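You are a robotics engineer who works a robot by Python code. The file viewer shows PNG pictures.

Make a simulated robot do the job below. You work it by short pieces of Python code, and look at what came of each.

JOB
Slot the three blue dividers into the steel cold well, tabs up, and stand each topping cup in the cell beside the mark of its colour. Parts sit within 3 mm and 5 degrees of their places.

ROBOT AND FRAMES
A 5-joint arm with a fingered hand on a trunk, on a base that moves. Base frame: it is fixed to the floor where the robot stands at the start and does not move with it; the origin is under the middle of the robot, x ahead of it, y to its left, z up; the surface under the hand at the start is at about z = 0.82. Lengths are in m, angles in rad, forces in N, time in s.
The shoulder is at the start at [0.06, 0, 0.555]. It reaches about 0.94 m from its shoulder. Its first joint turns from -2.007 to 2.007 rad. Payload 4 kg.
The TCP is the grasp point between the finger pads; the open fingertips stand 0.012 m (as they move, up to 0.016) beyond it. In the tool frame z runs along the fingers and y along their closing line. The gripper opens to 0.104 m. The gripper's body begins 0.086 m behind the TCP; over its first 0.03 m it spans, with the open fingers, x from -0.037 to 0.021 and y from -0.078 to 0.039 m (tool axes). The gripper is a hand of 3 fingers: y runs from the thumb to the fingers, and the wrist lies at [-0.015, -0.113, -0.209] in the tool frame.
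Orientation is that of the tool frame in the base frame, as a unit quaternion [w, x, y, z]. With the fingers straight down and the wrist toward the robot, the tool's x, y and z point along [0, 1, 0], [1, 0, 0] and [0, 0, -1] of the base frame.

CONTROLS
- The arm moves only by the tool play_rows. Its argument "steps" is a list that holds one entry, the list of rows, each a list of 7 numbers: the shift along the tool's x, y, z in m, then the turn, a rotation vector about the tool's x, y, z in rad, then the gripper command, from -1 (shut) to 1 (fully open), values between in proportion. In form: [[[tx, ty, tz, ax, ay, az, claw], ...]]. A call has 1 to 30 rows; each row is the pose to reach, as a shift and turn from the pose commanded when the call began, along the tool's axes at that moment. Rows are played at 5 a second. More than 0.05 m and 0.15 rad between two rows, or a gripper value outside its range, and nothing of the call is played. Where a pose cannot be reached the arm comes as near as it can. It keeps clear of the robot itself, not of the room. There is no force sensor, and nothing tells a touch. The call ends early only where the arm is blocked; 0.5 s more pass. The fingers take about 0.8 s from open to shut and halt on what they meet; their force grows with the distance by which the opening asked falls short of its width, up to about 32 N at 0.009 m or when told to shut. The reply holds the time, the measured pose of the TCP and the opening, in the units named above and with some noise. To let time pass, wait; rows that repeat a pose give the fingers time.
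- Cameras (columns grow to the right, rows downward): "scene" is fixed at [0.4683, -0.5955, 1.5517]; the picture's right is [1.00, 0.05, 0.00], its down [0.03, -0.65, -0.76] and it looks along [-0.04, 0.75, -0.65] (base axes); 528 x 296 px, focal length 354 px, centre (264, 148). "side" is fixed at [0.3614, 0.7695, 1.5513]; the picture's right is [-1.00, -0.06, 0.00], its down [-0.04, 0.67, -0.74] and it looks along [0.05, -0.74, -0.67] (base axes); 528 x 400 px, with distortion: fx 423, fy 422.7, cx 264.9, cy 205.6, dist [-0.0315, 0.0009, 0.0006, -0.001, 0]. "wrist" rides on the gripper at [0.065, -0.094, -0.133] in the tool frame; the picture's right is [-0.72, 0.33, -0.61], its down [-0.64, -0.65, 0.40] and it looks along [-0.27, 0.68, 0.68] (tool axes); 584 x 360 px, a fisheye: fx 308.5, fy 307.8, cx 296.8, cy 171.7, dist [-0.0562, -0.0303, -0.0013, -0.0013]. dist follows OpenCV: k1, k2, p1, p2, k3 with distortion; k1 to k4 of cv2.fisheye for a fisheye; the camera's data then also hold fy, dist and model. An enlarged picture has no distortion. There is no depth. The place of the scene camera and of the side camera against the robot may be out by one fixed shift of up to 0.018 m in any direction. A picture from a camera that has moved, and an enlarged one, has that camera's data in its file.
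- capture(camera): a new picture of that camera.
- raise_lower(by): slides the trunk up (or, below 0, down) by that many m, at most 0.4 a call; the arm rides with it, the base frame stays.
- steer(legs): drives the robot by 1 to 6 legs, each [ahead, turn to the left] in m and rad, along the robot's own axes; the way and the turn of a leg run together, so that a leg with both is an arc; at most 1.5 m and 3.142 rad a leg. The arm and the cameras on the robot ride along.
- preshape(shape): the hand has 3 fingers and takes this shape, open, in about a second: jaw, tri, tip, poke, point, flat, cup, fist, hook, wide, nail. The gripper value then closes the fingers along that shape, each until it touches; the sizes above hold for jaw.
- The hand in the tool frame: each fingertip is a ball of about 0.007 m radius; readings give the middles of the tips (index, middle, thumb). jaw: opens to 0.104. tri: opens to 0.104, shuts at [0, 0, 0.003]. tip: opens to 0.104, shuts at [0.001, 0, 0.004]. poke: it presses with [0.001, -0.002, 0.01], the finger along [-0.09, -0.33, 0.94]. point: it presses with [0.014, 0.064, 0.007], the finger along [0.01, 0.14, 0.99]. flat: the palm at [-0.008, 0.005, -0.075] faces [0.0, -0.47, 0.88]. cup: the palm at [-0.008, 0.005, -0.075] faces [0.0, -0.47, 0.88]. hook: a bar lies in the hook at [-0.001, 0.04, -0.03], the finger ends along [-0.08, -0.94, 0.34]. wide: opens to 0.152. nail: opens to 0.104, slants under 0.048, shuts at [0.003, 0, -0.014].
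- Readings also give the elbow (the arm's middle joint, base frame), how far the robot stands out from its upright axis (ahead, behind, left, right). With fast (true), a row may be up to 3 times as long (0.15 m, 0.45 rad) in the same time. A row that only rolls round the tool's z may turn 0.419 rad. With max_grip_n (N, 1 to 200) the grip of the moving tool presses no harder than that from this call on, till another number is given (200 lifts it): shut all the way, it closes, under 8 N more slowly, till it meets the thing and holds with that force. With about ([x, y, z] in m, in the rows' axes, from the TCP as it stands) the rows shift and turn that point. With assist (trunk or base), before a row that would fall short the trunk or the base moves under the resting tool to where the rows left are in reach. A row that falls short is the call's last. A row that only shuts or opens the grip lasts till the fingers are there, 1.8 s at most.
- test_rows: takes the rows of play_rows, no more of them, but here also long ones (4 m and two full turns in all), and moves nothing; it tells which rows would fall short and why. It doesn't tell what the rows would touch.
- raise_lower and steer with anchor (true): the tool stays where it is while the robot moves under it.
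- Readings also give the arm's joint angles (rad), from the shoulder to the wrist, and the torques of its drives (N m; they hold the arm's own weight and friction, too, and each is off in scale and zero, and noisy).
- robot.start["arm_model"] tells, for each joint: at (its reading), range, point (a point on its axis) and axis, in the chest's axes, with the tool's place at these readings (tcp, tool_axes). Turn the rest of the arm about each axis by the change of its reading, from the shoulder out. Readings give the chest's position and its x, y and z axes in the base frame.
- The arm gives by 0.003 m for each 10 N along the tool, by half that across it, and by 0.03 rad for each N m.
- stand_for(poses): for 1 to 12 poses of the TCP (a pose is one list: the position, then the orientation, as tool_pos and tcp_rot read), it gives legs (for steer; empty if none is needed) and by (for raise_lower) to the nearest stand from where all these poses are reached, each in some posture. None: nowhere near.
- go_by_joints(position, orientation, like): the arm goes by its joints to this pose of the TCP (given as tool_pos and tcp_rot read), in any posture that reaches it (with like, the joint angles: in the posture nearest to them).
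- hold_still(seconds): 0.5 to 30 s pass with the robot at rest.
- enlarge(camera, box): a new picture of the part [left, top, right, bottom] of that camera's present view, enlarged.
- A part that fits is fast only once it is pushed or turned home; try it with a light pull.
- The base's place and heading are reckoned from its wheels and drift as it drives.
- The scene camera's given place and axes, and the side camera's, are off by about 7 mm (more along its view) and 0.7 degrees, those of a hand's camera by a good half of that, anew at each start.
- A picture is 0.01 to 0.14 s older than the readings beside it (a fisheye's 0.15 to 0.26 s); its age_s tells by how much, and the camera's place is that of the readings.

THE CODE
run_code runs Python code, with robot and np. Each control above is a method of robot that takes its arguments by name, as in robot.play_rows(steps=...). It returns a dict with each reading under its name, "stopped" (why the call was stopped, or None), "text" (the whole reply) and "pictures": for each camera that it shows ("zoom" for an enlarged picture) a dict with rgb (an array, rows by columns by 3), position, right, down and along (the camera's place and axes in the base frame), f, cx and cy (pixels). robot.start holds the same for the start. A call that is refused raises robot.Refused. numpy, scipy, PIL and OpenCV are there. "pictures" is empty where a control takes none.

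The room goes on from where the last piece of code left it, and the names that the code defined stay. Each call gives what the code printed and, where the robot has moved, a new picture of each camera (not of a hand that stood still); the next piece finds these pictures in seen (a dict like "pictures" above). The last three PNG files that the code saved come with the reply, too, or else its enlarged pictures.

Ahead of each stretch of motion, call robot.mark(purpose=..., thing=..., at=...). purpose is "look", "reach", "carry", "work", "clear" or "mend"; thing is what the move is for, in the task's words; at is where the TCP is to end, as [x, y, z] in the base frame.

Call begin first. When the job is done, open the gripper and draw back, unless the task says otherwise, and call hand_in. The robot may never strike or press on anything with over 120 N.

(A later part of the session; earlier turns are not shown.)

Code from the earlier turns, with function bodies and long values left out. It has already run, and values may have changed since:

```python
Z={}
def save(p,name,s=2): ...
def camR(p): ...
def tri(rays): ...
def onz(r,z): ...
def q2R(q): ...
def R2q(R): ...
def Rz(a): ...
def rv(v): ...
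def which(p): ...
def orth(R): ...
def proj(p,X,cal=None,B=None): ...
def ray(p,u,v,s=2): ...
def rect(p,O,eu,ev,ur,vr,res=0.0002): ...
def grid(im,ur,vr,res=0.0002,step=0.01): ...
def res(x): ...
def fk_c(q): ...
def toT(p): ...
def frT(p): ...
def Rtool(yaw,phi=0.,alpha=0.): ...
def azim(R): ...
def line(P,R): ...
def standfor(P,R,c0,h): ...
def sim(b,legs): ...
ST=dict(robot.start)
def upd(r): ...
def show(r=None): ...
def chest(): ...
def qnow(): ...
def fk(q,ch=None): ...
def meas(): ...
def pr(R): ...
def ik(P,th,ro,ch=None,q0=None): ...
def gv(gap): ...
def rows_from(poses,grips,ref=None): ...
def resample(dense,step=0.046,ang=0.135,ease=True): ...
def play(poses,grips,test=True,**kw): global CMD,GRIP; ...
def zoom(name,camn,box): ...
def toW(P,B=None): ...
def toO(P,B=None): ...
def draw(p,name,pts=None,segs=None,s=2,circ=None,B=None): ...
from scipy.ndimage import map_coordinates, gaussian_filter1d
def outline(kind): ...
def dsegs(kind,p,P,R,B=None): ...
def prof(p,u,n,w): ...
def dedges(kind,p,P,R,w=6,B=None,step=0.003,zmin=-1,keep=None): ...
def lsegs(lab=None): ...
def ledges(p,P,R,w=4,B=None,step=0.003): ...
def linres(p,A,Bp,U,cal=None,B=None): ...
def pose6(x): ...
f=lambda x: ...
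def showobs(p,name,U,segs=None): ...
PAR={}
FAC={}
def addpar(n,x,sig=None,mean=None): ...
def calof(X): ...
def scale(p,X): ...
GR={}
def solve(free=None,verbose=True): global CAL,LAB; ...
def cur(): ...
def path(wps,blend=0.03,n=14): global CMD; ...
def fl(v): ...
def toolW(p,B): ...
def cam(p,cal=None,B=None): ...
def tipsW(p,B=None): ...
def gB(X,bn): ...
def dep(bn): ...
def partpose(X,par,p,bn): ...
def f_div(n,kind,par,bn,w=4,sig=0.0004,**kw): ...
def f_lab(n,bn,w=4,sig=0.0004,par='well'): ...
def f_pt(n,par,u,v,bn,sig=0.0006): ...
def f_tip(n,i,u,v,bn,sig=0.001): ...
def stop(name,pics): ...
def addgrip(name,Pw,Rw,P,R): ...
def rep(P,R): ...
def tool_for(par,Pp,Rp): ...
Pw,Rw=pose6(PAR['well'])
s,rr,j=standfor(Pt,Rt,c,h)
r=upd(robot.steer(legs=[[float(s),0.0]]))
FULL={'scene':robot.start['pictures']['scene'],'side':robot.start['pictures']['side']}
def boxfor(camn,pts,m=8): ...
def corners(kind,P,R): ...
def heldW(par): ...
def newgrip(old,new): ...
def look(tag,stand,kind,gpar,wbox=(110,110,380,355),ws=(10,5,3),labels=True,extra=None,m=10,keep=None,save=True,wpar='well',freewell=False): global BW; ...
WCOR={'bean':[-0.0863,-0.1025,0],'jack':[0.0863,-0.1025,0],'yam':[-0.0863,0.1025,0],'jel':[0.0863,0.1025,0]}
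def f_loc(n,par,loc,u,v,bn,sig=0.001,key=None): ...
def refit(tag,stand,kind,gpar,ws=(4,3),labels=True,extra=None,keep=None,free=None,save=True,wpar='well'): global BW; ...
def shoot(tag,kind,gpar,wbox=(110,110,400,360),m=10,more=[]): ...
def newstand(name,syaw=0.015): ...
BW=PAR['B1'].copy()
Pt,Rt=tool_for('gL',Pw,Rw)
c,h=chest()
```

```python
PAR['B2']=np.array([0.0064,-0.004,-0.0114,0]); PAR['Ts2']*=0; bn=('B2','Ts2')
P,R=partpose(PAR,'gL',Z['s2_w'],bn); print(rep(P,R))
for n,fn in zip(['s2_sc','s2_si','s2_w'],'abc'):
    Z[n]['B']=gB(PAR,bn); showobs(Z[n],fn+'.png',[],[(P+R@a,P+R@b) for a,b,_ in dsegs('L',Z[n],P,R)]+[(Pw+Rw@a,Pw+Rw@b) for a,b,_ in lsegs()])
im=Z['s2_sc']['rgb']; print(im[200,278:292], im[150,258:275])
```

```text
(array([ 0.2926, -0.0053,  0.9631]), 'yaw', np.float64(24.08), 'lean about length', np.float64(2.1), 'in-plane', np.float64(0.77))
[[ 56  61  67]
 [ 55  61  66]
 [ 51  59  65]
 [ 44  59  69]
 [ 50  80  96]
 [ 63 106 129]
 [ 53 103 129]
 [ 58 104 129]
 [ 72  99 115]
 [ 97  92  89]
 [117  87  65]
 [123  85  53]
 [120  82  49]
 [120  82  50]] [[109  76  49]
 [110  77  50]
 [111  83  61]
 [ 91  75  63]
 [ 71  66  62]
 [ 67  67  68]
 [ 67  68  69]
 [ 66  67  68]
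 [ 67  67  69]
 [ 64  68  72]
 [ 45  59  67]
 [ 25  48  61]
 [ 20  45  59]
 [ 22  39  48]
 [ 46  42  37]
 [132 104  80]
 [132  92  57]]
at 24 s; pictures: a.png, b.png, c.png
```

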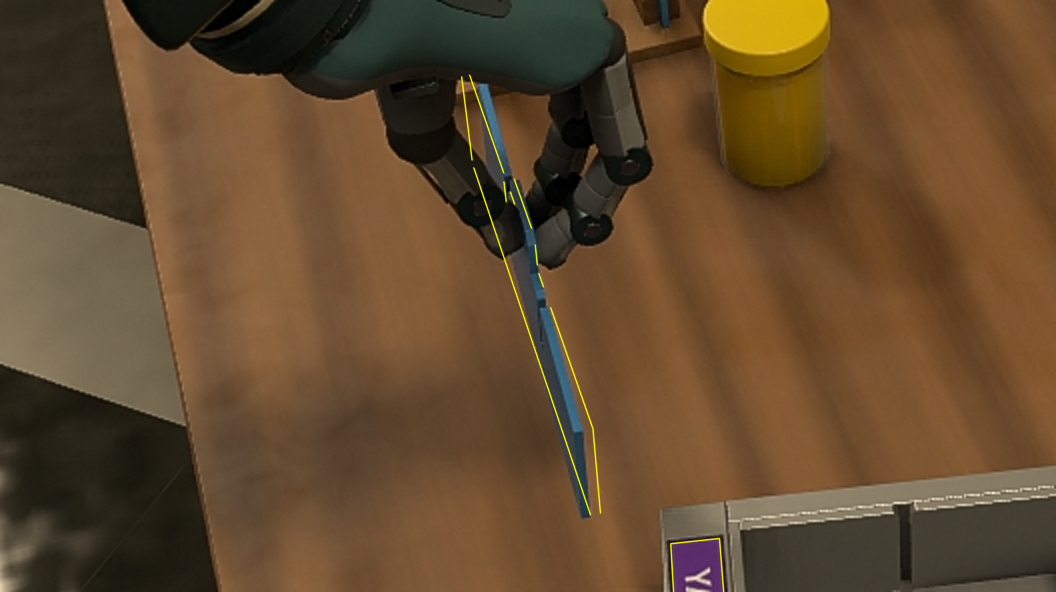

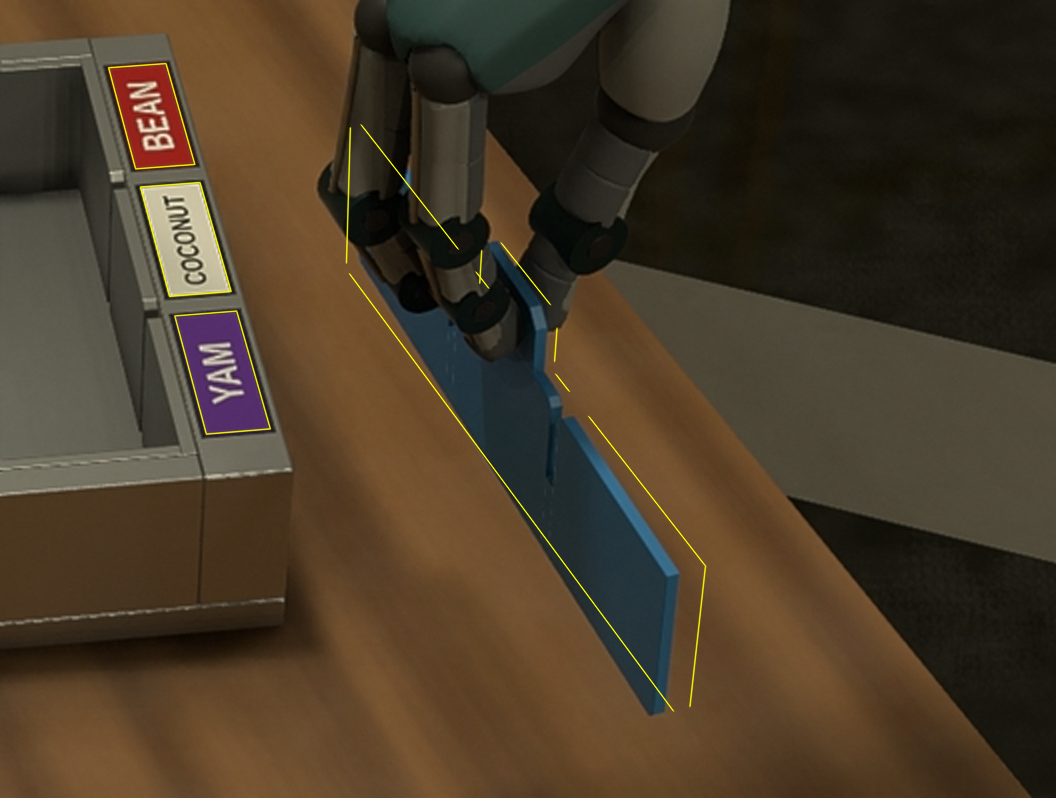

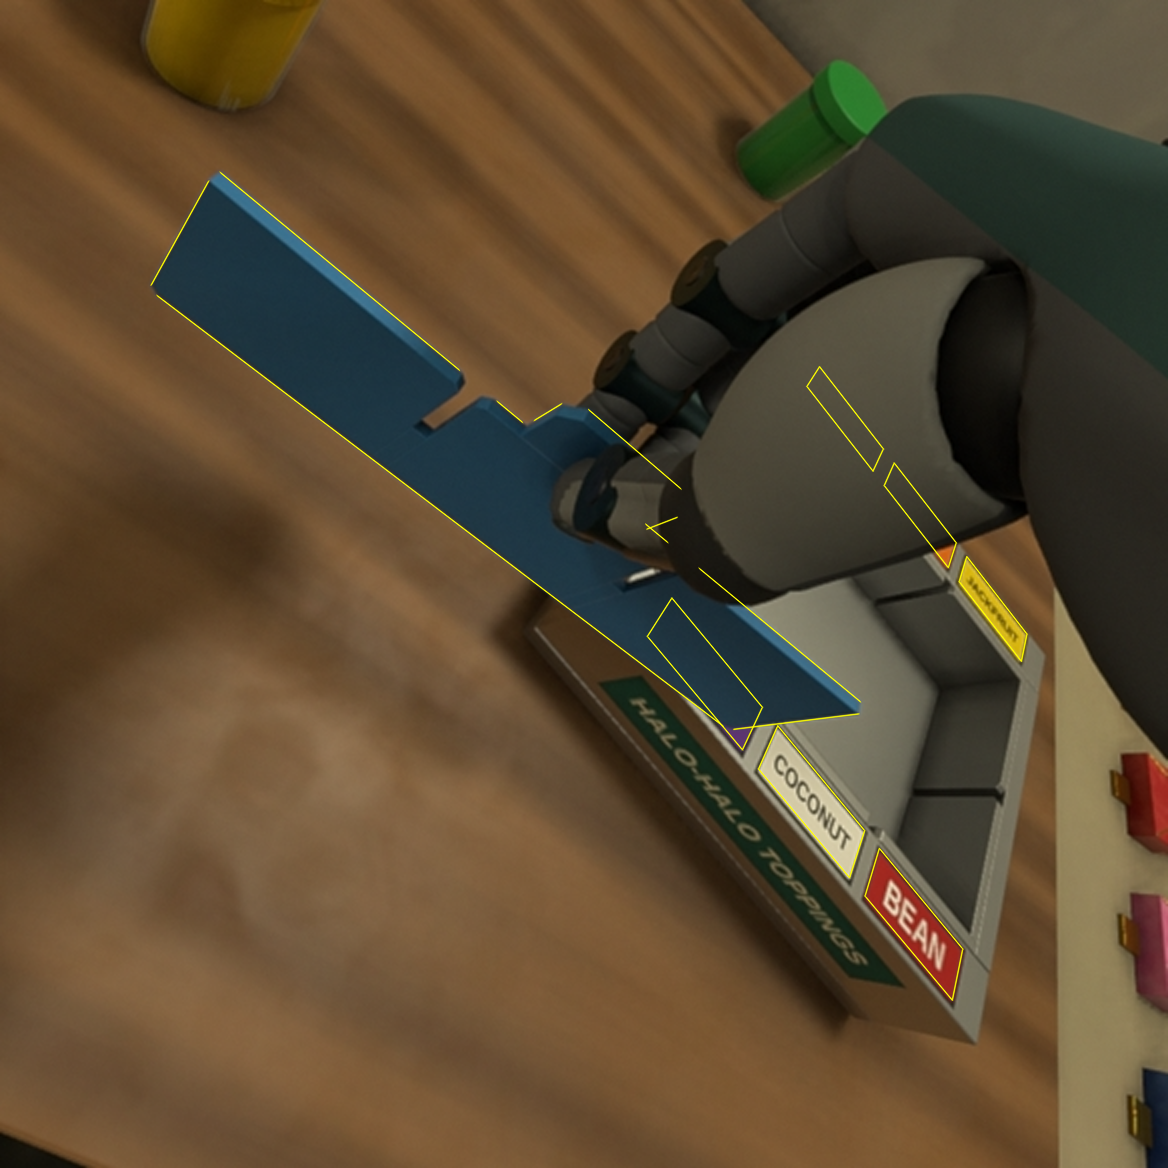

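```python
print(ST['fingertips'],[Z[n]['age_s'] for n in('s2_sc','s2_si','s2_w')])
r=upd(robot.hold_still(seconds=0.6)); show(r); print(ST['fingertips'])
BW=PAR['B2'].copy()
for k in [k for k in FAC if k[0] in('s2_sc','s2_si','s2_w')]: FAC.pop(k)
shoot('s3','L','gL',wbox=(130,110,440,360)); bn=('B2','Ts3')
P,R=partpose(PAR,'gL',Z['s3_w'],bn); print(rep(P,R))
for n,fn in zip(['s3_sc','s3_si','s3_w'],'abc'):
    Z[n]['B']=gB(PAR,bn); showobs(Z[n],fn+'.png',[],[(P+R@a,P+R@b) for a,b,_ in dsegs('L',Z[n],P,R)]+[(Pw+Rw@a,Pw+Rw@b) for a,b,_ in lsegs()])
```

```text
[[0.0051, 0.0066, 0.0036], [-0.0112, 0.0066, 0.0039], [0.0009, -0.0057, 0.003]] [0.038, 0.034, 0.189]
stopped None; t 25.0; tool_pos [0.2873, 0.0016, 0.9721]; tcp_rot [-0.001, 0.534, 0.845, -0.001]; finger_gap 0.0; joint angles [1.351, 0.401, 0.0, 1.477, 0.0, 0.621, 0.0]; robot x, y, heading [-0.261, -0.3326, 1.795]; chest position [-0.2623, -0.3388, 0.9532]; stands out [0.286, 0.286, 0.326, 0.661]; 
[[0.0041, 0.0071, 0.0044], [-0.0112, 0.0066, 0.0039], [-0.0005, -0.0053, 0.0017]]
(array([ 0.2926, -0.005 ,  0.963 ]), 'yaw', np.float64(24.08), 'lean about length', np.float64(2.1), 'in-plane', np.float64(0.76))
at 25 s; pictures: scene, wrist, side, a.png, b.png, c.png
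```

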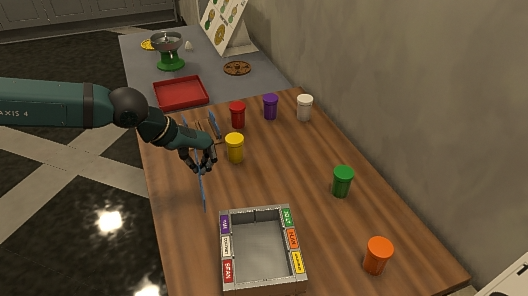

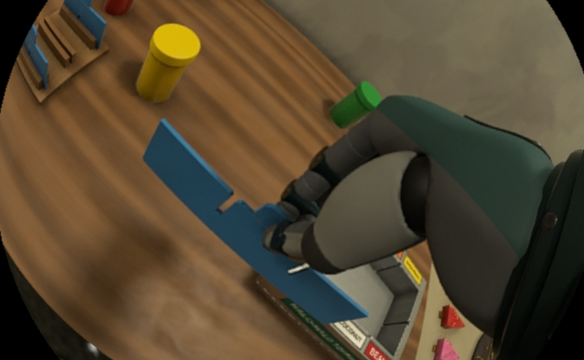

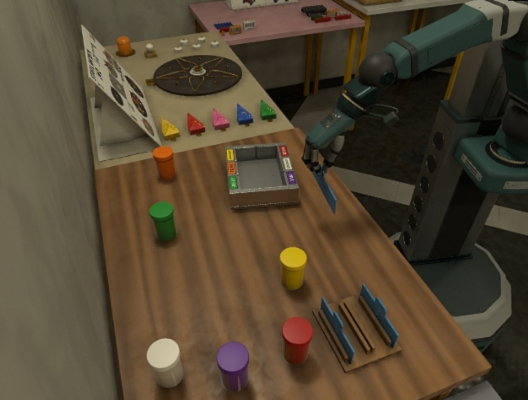

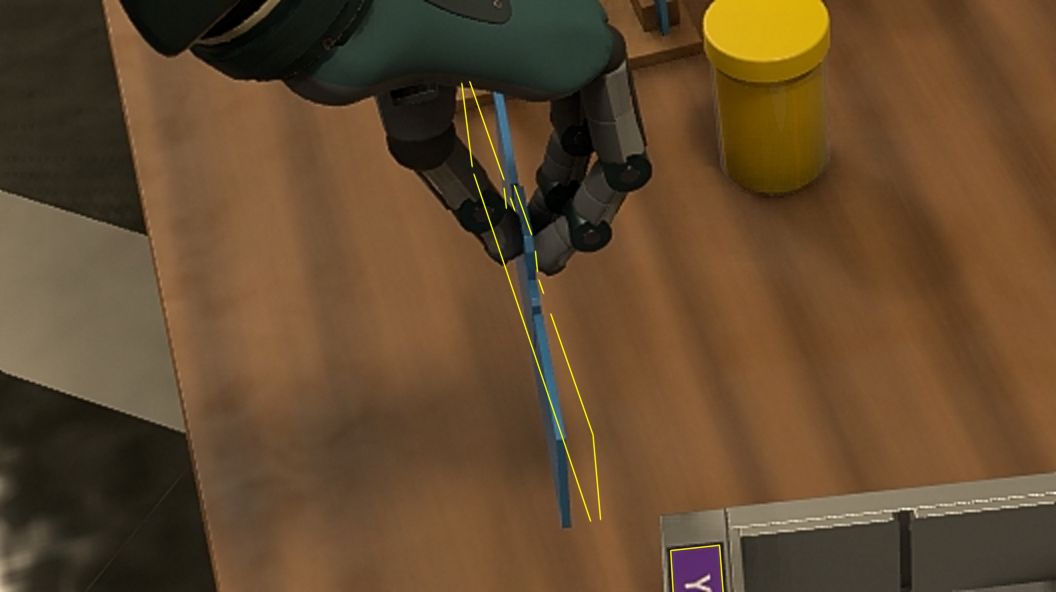

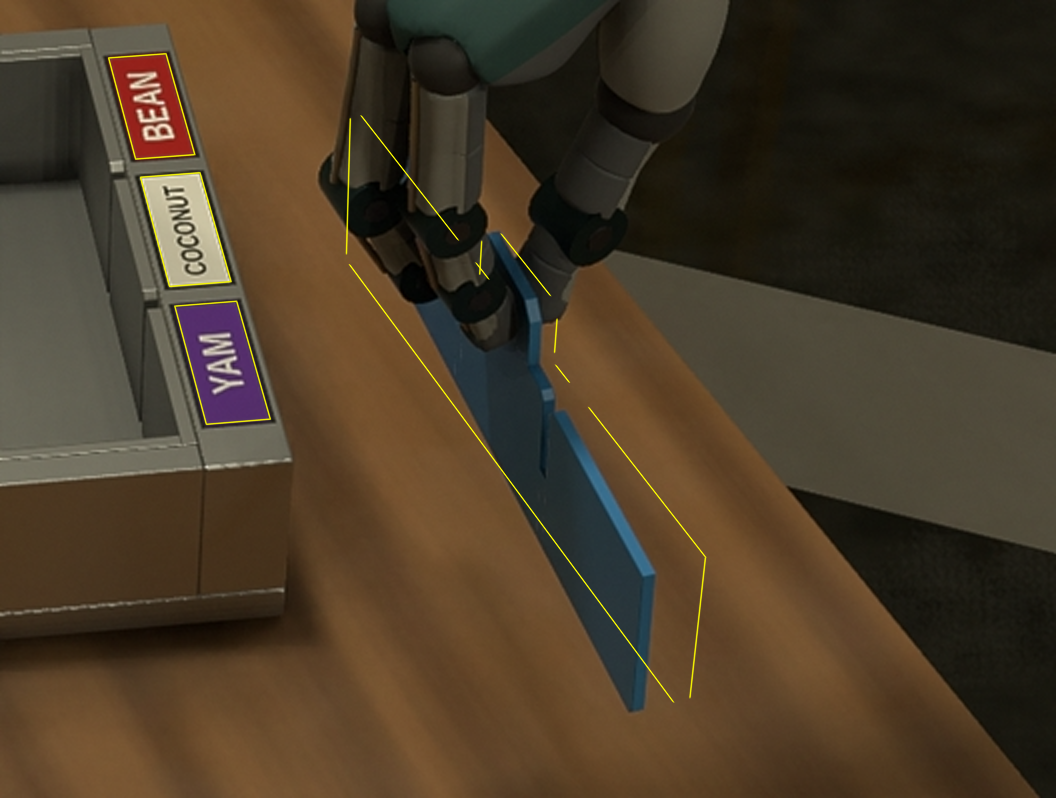

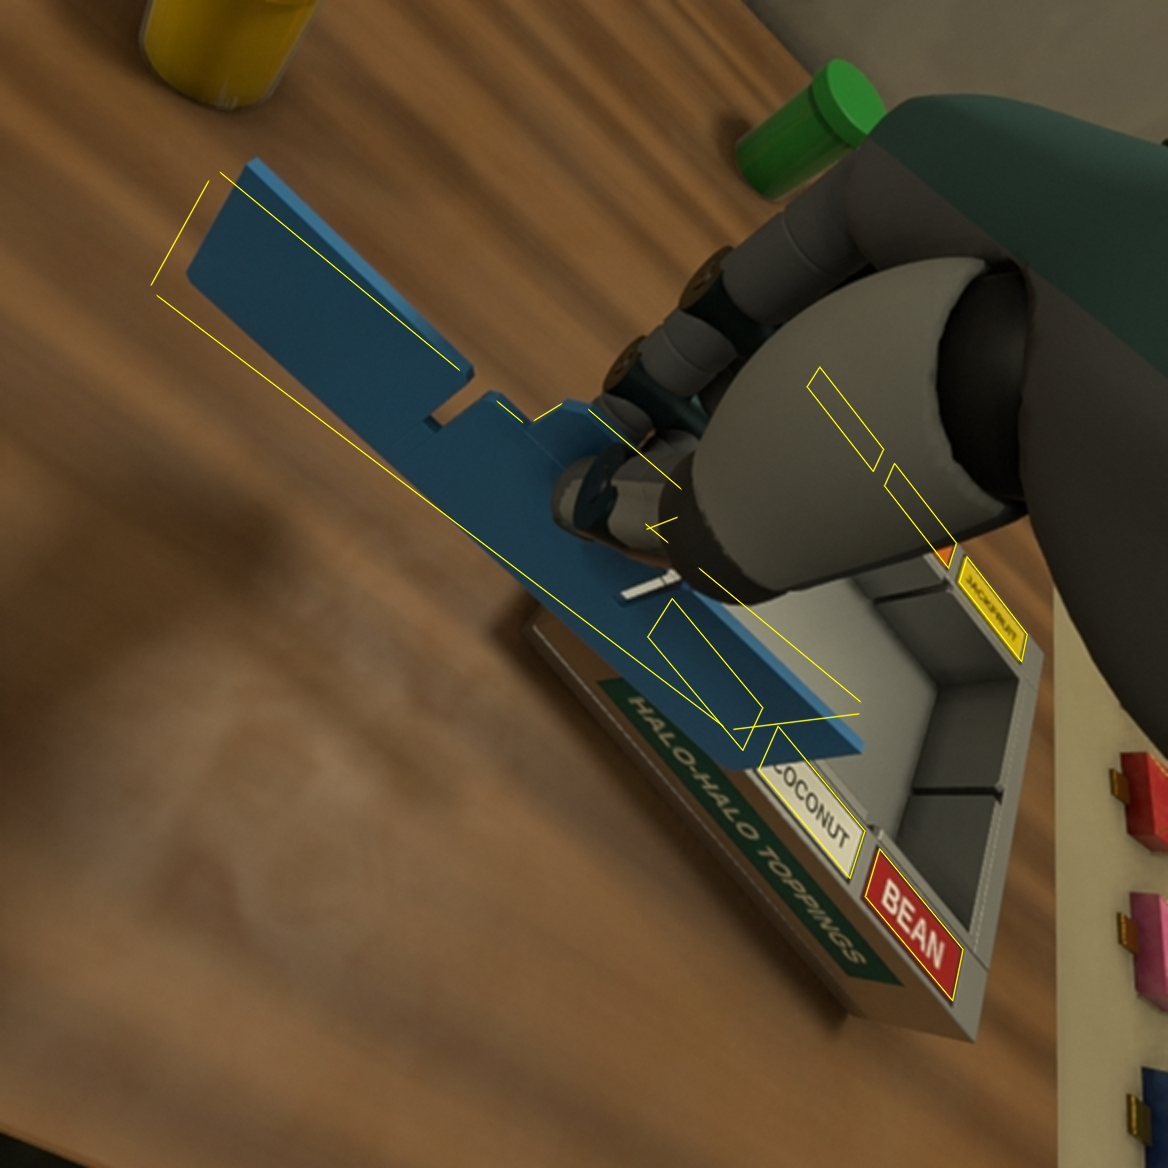

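```python
def dedges(kind,p,P,R,w=6,B=None,step=0.003,zmin=-1,keep=None):
    obs=[]
    for A,Bp,n in dsegs(kind,p,P,R,B):
        L=np.linalg.norm(Bp-A); N=max(2,int(L/step))
        for f in (np.arange(N)+0.5)/N:
            X=A+f*(Bp-A)
            if X[2]<zmin or (keep and not keep(X)): continue
            u=proj(p,P+R@X,B=B); ts,v=prof(p,u,n,w+3)
            if ts is None: continue
            b=np.minimum(v[:,2]-v[:,0],2.5*(v[:,2]-v[:,1]))/(v.sum(1)+30); m=b>-0.012
            idx=[i for i in range(8,len(ts)-9) if m[i] and not m[i+1] and m[i-6:i].all() and not m[i+1:i+9].any()]
            if not idx: continue
            i=min(idx,key=lambda i:abs(ts[i]))
            if b[i-8:i].max()-b[i+1:i+9].min()<0.08: continue
            g=np.linalg.norm(gaussian_filter1d(v,2,axis=0,order=1),axis=1); lo,hi=i-6,i+7; j=lo+np.argmax(g[lo:hi])
            ww=np.maximum(g[max(j-4,0):j+5]-0.5*g[j],0); tt=(ts[max(j-4,0):j+5]*ww).sum()/ww.sum()
            obs.append((A,Bp,u+tt*n))
    return obs
def newgrip(old,new):
    GR[new]=GR[old]; addpar(new,PAR[old],[.005]*3+[.2]*3)
newgrip('gL','gL3'); PAR['gL3'][5]-=0.11
f_lab('s3_w',('B2','Ts3'),w=2); solve(['B2'],verbose=False)
for w in (12,6): 
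    for n in ['s3_sc','s3_si','s3_w']: f_div(n,'L','gL3',('B2','Ts3'),w=w)
    solve(['gL3'],verbose=False)
P,R=refit('s3','B2','L','gL3',save=False)
r=upd(robot.hold_still(seconds=1.0)); show(r); print(ST['fingertips'])
newgrip('gL3','gL4'); shoot('s4','L','gL4',wbox=(130,110,440,360))
for w in (14,6): 
    for n in ['s4_sc','s4_si','s4_w']: f_div(n,'L','gL4',('B2','Ts4'),w=w)
    solve(['gL4'],verbose=False)
P,R=refit('s4','B2','L','gL4')
```

```text
B2 [ 0.0075 -0.0029 -0.0149  0.0001] T [ 0.     -0.     -0.0001 -0.0003 -0.0013  0.    ] gL3 [ 0.0006 -0.0009  0.008  -0.0116  0.064  -0.1142]
(array([ 0.2942, -0.0055,  0.9633]), 'yaw', np.float64(17.68), 'lean about length', np.float64(3.59), 'in-plane', np.float64(-0.96))
{('s3_w', 'well'): (129, 0.29), ('s3_sc', 'gL3'): (136, 0.36), ('s3_si', 'gL3'): (95, 0.07), ('s3_w', 'gL3'): (133, 0.12)}
stopped None; t 26.0; tool_pos [0.2873, 0.0017, 0.9721]; tcp_rot [-0.001, 0.534, 0.845, -0.001]; finger_gap 0.0; joint angles [1.351, 0.401, 0.0, 1.477, 0.0, 0.621, 0.0]; robot x, y, heading [-0.261, -0.3326, 1.795]; chest position [-0.2623, -0.3387, 0.9532]; stands out [0.286, 0.286, 0.326, 0.661]; 
[[0.0041, 0.0071, 0.0044], [-0.0112, 0.0066, 0.0039], [-0.0005, -0.0053, 0.0017]]
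B2 [ 0.0075 -0.0029 -0.0148  0.0001] T [-0.0001 -0.     -0.     -0.0005 -0.0013 -0.0003] gL4 [ 0.0006 -0.0009  0.008  -0.0118  0.0639 -0.1143]
(array([ 0.2941, -0.0056,  0.9632]), 'yaw', np.float64(17.69), 'lean about length', np.float64(3.57), 'in-plane', np.float64(-0.97))
{('s4_sc', 'gL4'): (139, 0.38), ('s4_si', 'gL4'): (96, 0.07), ('s4_w', 'gL4'): (133, 0.14), ('s4_w', 'well'): (128, 0.27)}
at 26 s; pictures: scene, wrist, side, a.png, b.png, c.png
```

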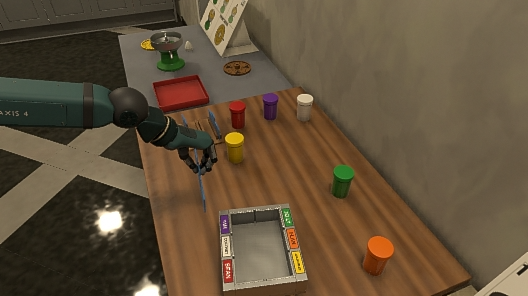

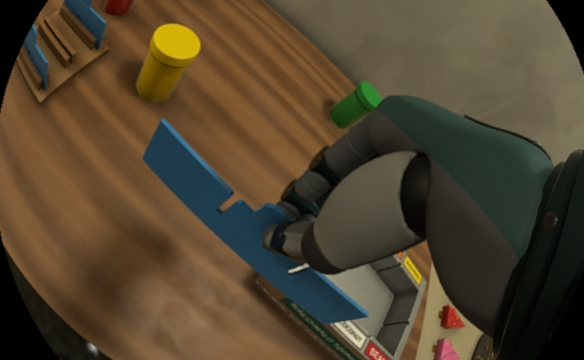

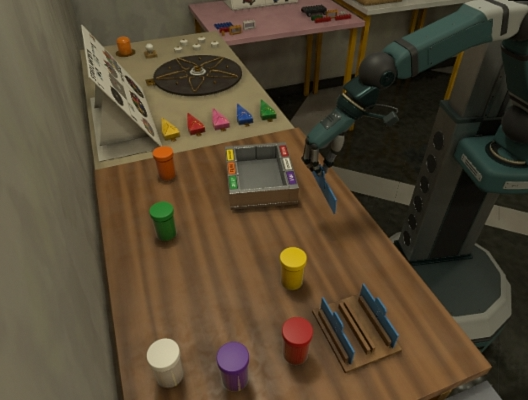

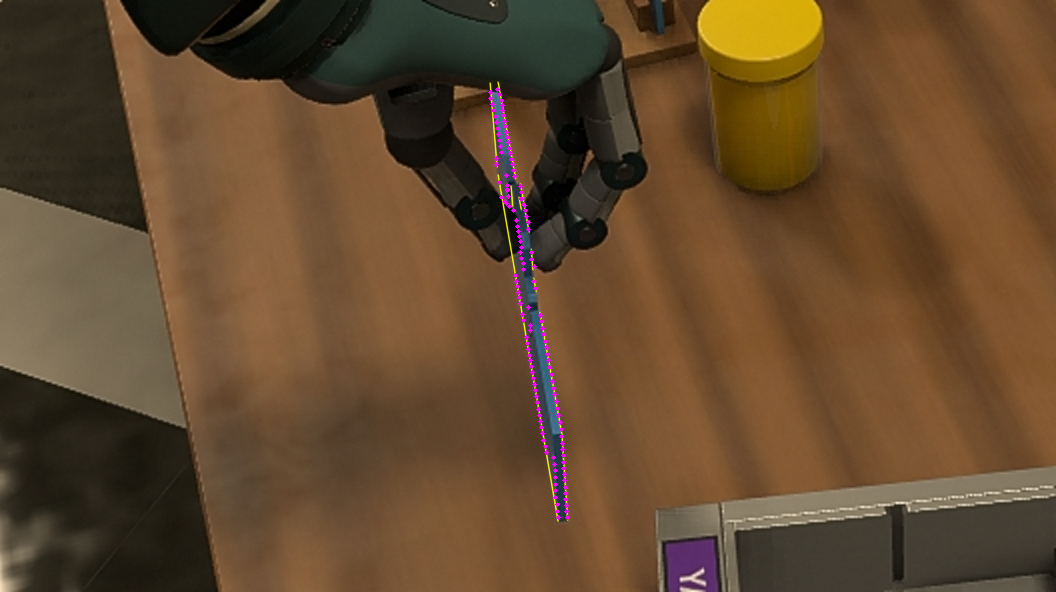

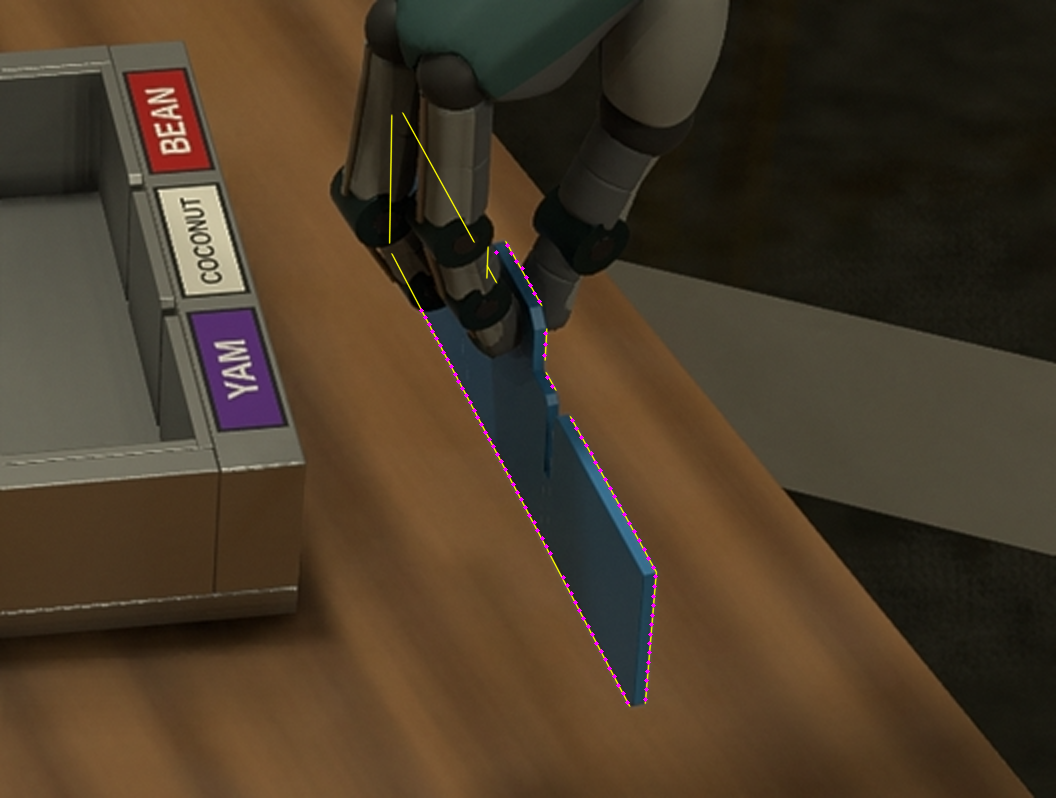

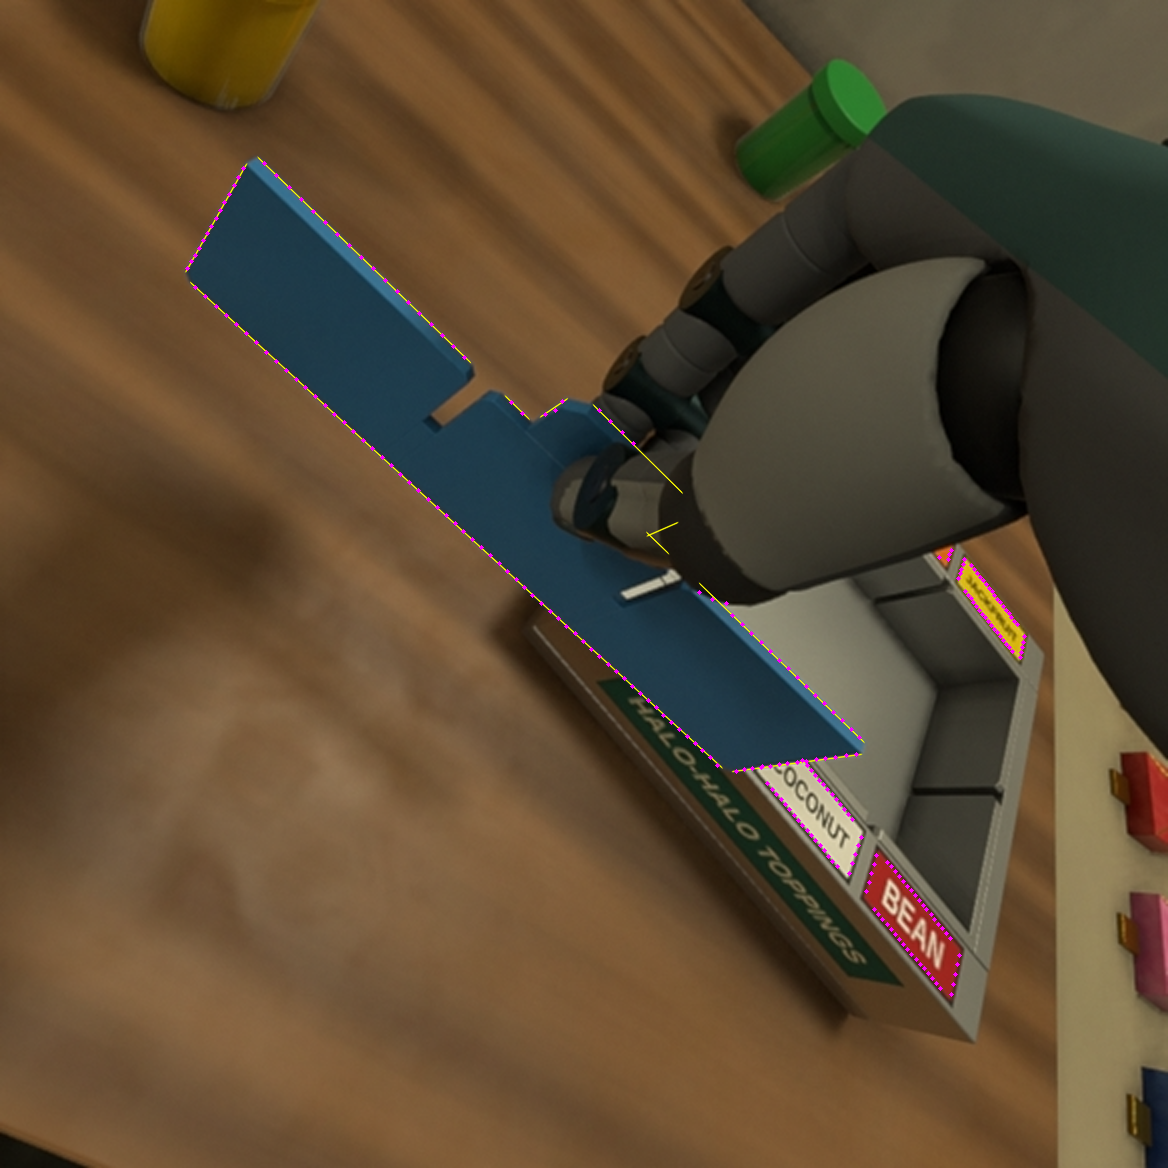

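```python
Pw,Rw=pose6(PAR['well'])
Pt,Rt=tool_for('gL4',Pw,Rw); c,h=chest(); s,rr,j=standfor(Pt,Rt,c,h); print(s,rr,j,pr(Rt))
robot.mark(purpose='carry',thing='long blue divider',at=fl(Pt))
r=upd(robot.steer(legs=[[float(s),0.0]])); show(r); print(ST['fingertips'])
c,h=chest(); print(standfor(Pt,Rt,c,h))
th,ro=pr(Rt); P=meas()[0]
ps=resample(path([(Pt+[0,0,0.085],th,ro),(Pt+[0,0,0.055],th,ro)],blend=0.03),step=0.035)
r=play(ps,-1.0); print(ST['fingertips'])
newstand('B3'); newgrip('gL4','gL5'); shoot('s5','L','gL5')
for n,fn in zip(['s5_sc','s5_si','s5_w'],'abc'):
    P,R=partpose(PAR,'gL5',Z[n],('B3','Ts5')); showobs(Z[n],fn+'.png',[],[(P+R@a,P+R@b) for a,b,_ in dsegs('L',Z[n],P,R)]+[(Pw+Rw@a,Pw+Rw@b) for a,b,_ in lsegs()])
```

```text
-0.10788962071497767 0.6121327079965672 -83.5167669057198 (np.float64(2.4342990650256455), 0.013397467881694165)
stopped None; t 27.4; tool_pos [0.3116, -0.1076, 0.9717]; tcp_rot [-0.001, 0.534, 0.845, -0.001]; finger_gap 0.0; joint angles [1.351, 0.4, 0.0, 1.477, 0.0, 0.621, 0.0]; robot x, y, heading [-0.2417, -0.4484, 1.795]; chest position [-0.2375, -0.4472, 0.9537]; stands out [0.286, 0.286, 0.326, 0.661]; 
[[0.0041, 0.0071, 0.0044], [-0.0112, 0.0066, 0.0039], [0.0005, -0.0066, 0.003]]
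(np.float64(0.0034464522287115684), np.float64(0.6117926075507655), np.float64(-83.52235647639606))
t 29.0 rows 6 stopped None pos [ 0.4414 -0.1257  0.9409] err mm [0.9309 2.3582 0.285 ] rot err [-0.003  -0.0023  0.0063] gap 0.0
[[0.0032, 0.0069, 0.0025], [-0.011, 0.0048, 0.0032], [0.0005, -0.0066, 0.003]]
at 29 s; pictures: scene, wrist, side, a.png, b.png, c.png
```

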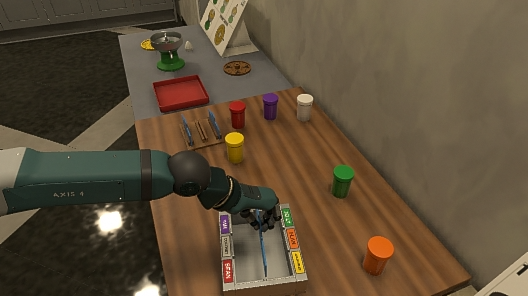

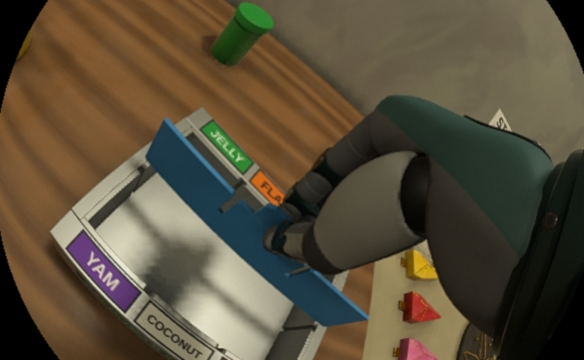

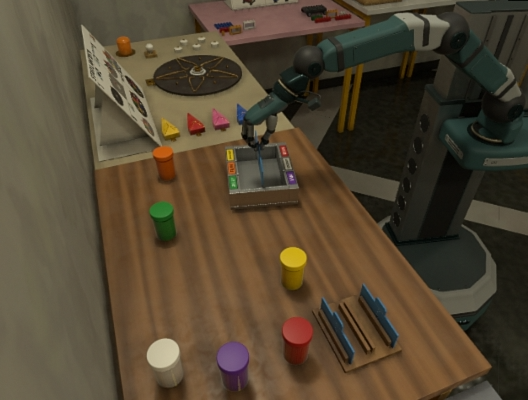

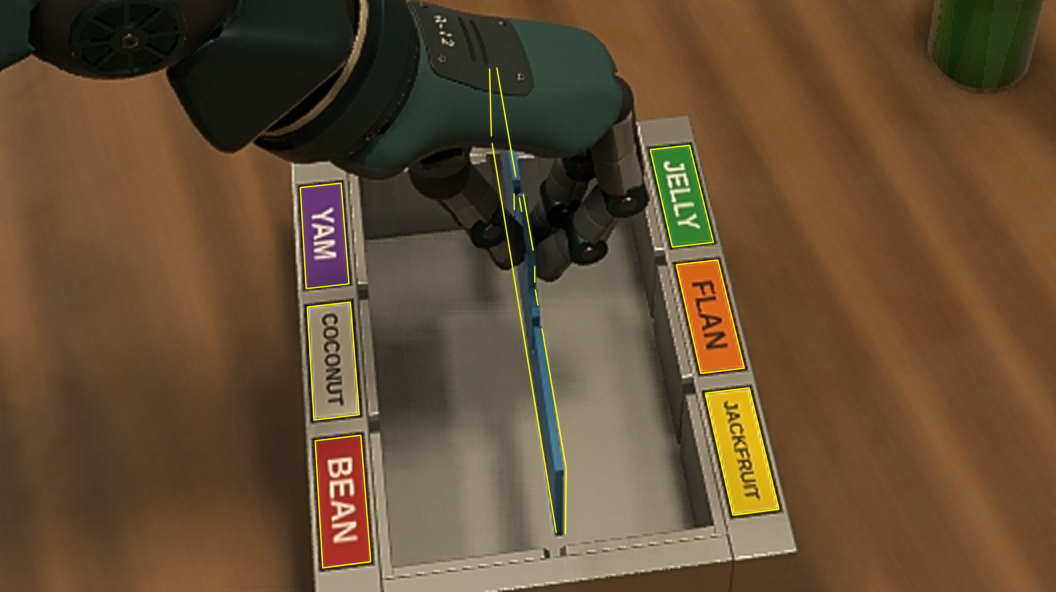

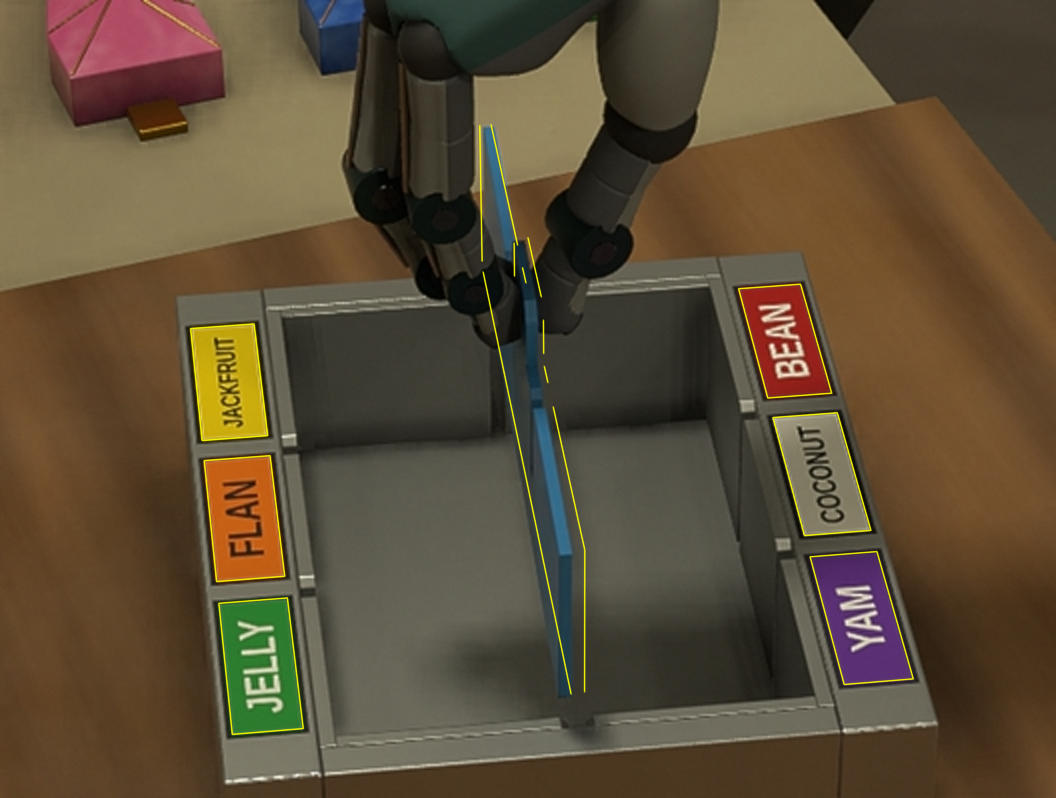

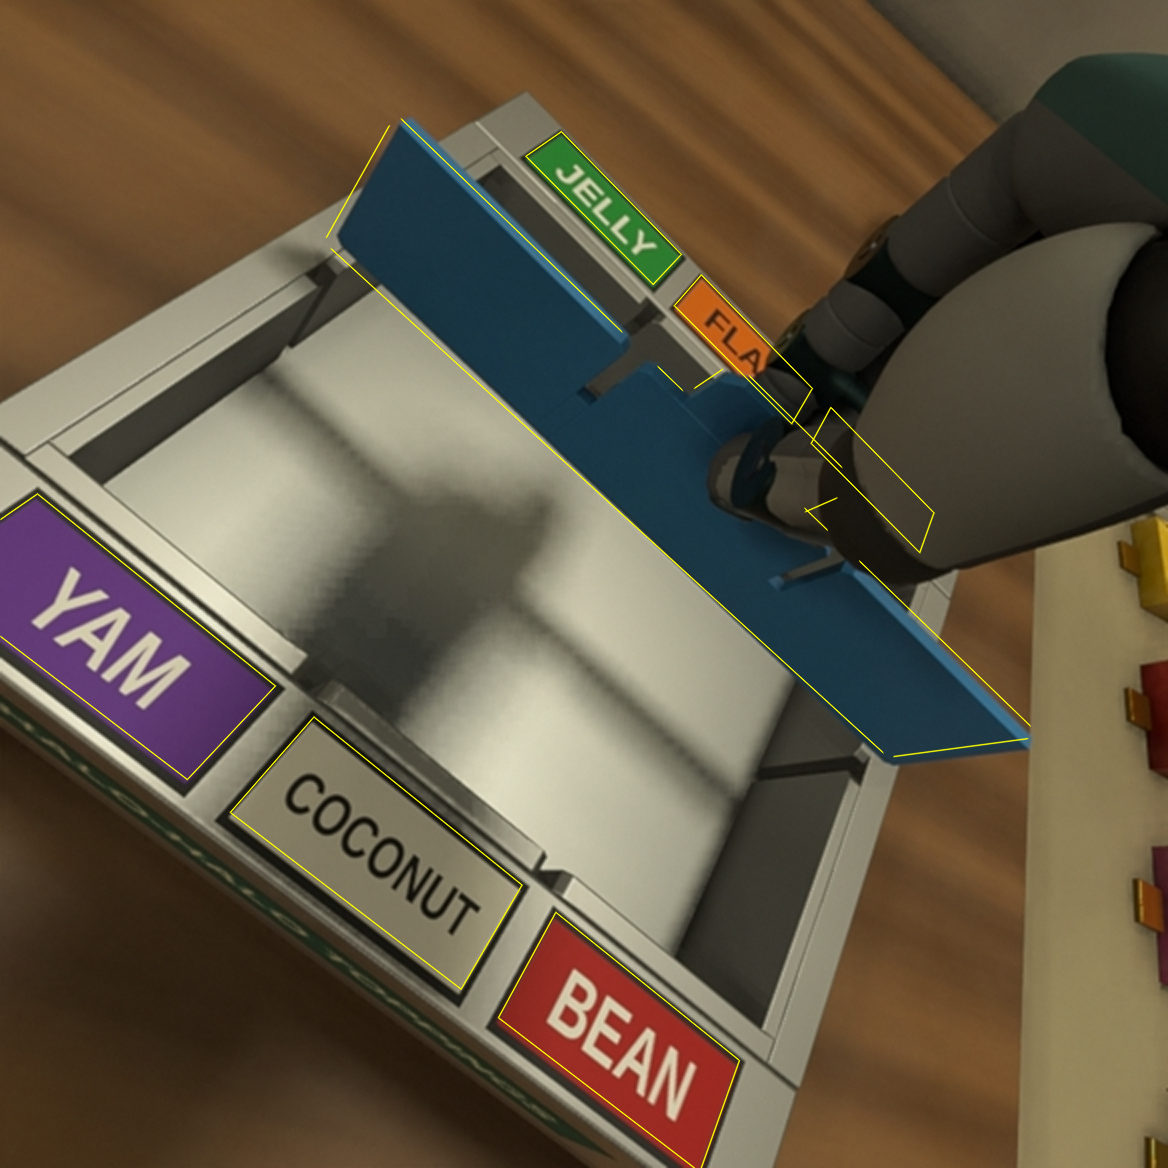

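```python
def inwell(P,R,kind,slot=0):
    Pw,Rw=pose6(PAR['well']); h=0.092 if kind=='L' else 0.062
    for nm,y in(('+end',h),('-end',-h)):
        print(nm,'bottom mm',(Rw.T@(P+R@[0,y,-0.045]-Pw)*1000).round(2),'top',(Rw.T@(P+R@[0,y,0]-Pw)*1000).round(2))
def fitstop(tag,stand,kind,gpar,w0=(10,6),lw=(6,3),**kw):
    bn=(stand,'T'+tag)
    for w in lw:
        f_lab(tag+'_w',bn,w=w); solve([stand,'T'+tag],verbose=False)
    for w in w0:
        for n in('_sc','_si','_w'): f_div(tag+n,kind,gpar,bn,w=w,keep=kw.get('keep'))
        solve([gpar],verbose=False)
    P,R=refit(tag,stand,kind,gpar,**kw); inwell(P,R,kind); return P,R
P,R=fitstop('s5','B3','L','gL5')
Pt,Rt=tool_for('gL5',Pw,Rw); c,h=chest(); print(standfor(Pt,Rt,c,h),pr(Rt),pr(meas()[1]))
```

```text
B3 [ 0.0078 -0.0033 -0.0128  0.0002] T [ 0.      0.     -0.0002 -0.0002  0.0006 -0.    ] gL5 [-0.0001 -0.0006  0.0085 -0.0149  0.0611 -0.1373]
(array([ 0.4472, -0.1354,  0.9323]), 'yaw', np.float64(10.28), 'lean about length', np.float64(-0.28), 'in-plane', np.float64(-0.3))
{('s5_w', 'well'): (188, 0.16), ('s5_sc', 'gL5'): (106, 0.23), ('s5_si', 'gL5'): (103, 0.28), ('s5_w', 'gL5'): (133, 0.1)}
+end bottom mm [ 3.29 93.03  9.1 ] top [ 3.07 93.27 54.1 ]
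-end bottom mm [  1.23 -90.96  10.07] top [  1.01 -90.72  55.07]
(np.float64(-0.01483156843040802), np.float64(0.6137302421141014), np.float64(-82.13397388177816)) (np.float64(2.436727520419353), 0.017482969079824395) (np.float64(2.4332832641074997), 0.007679709106714753)
at 29 s; pictures: a.png, b.png, c.png
```

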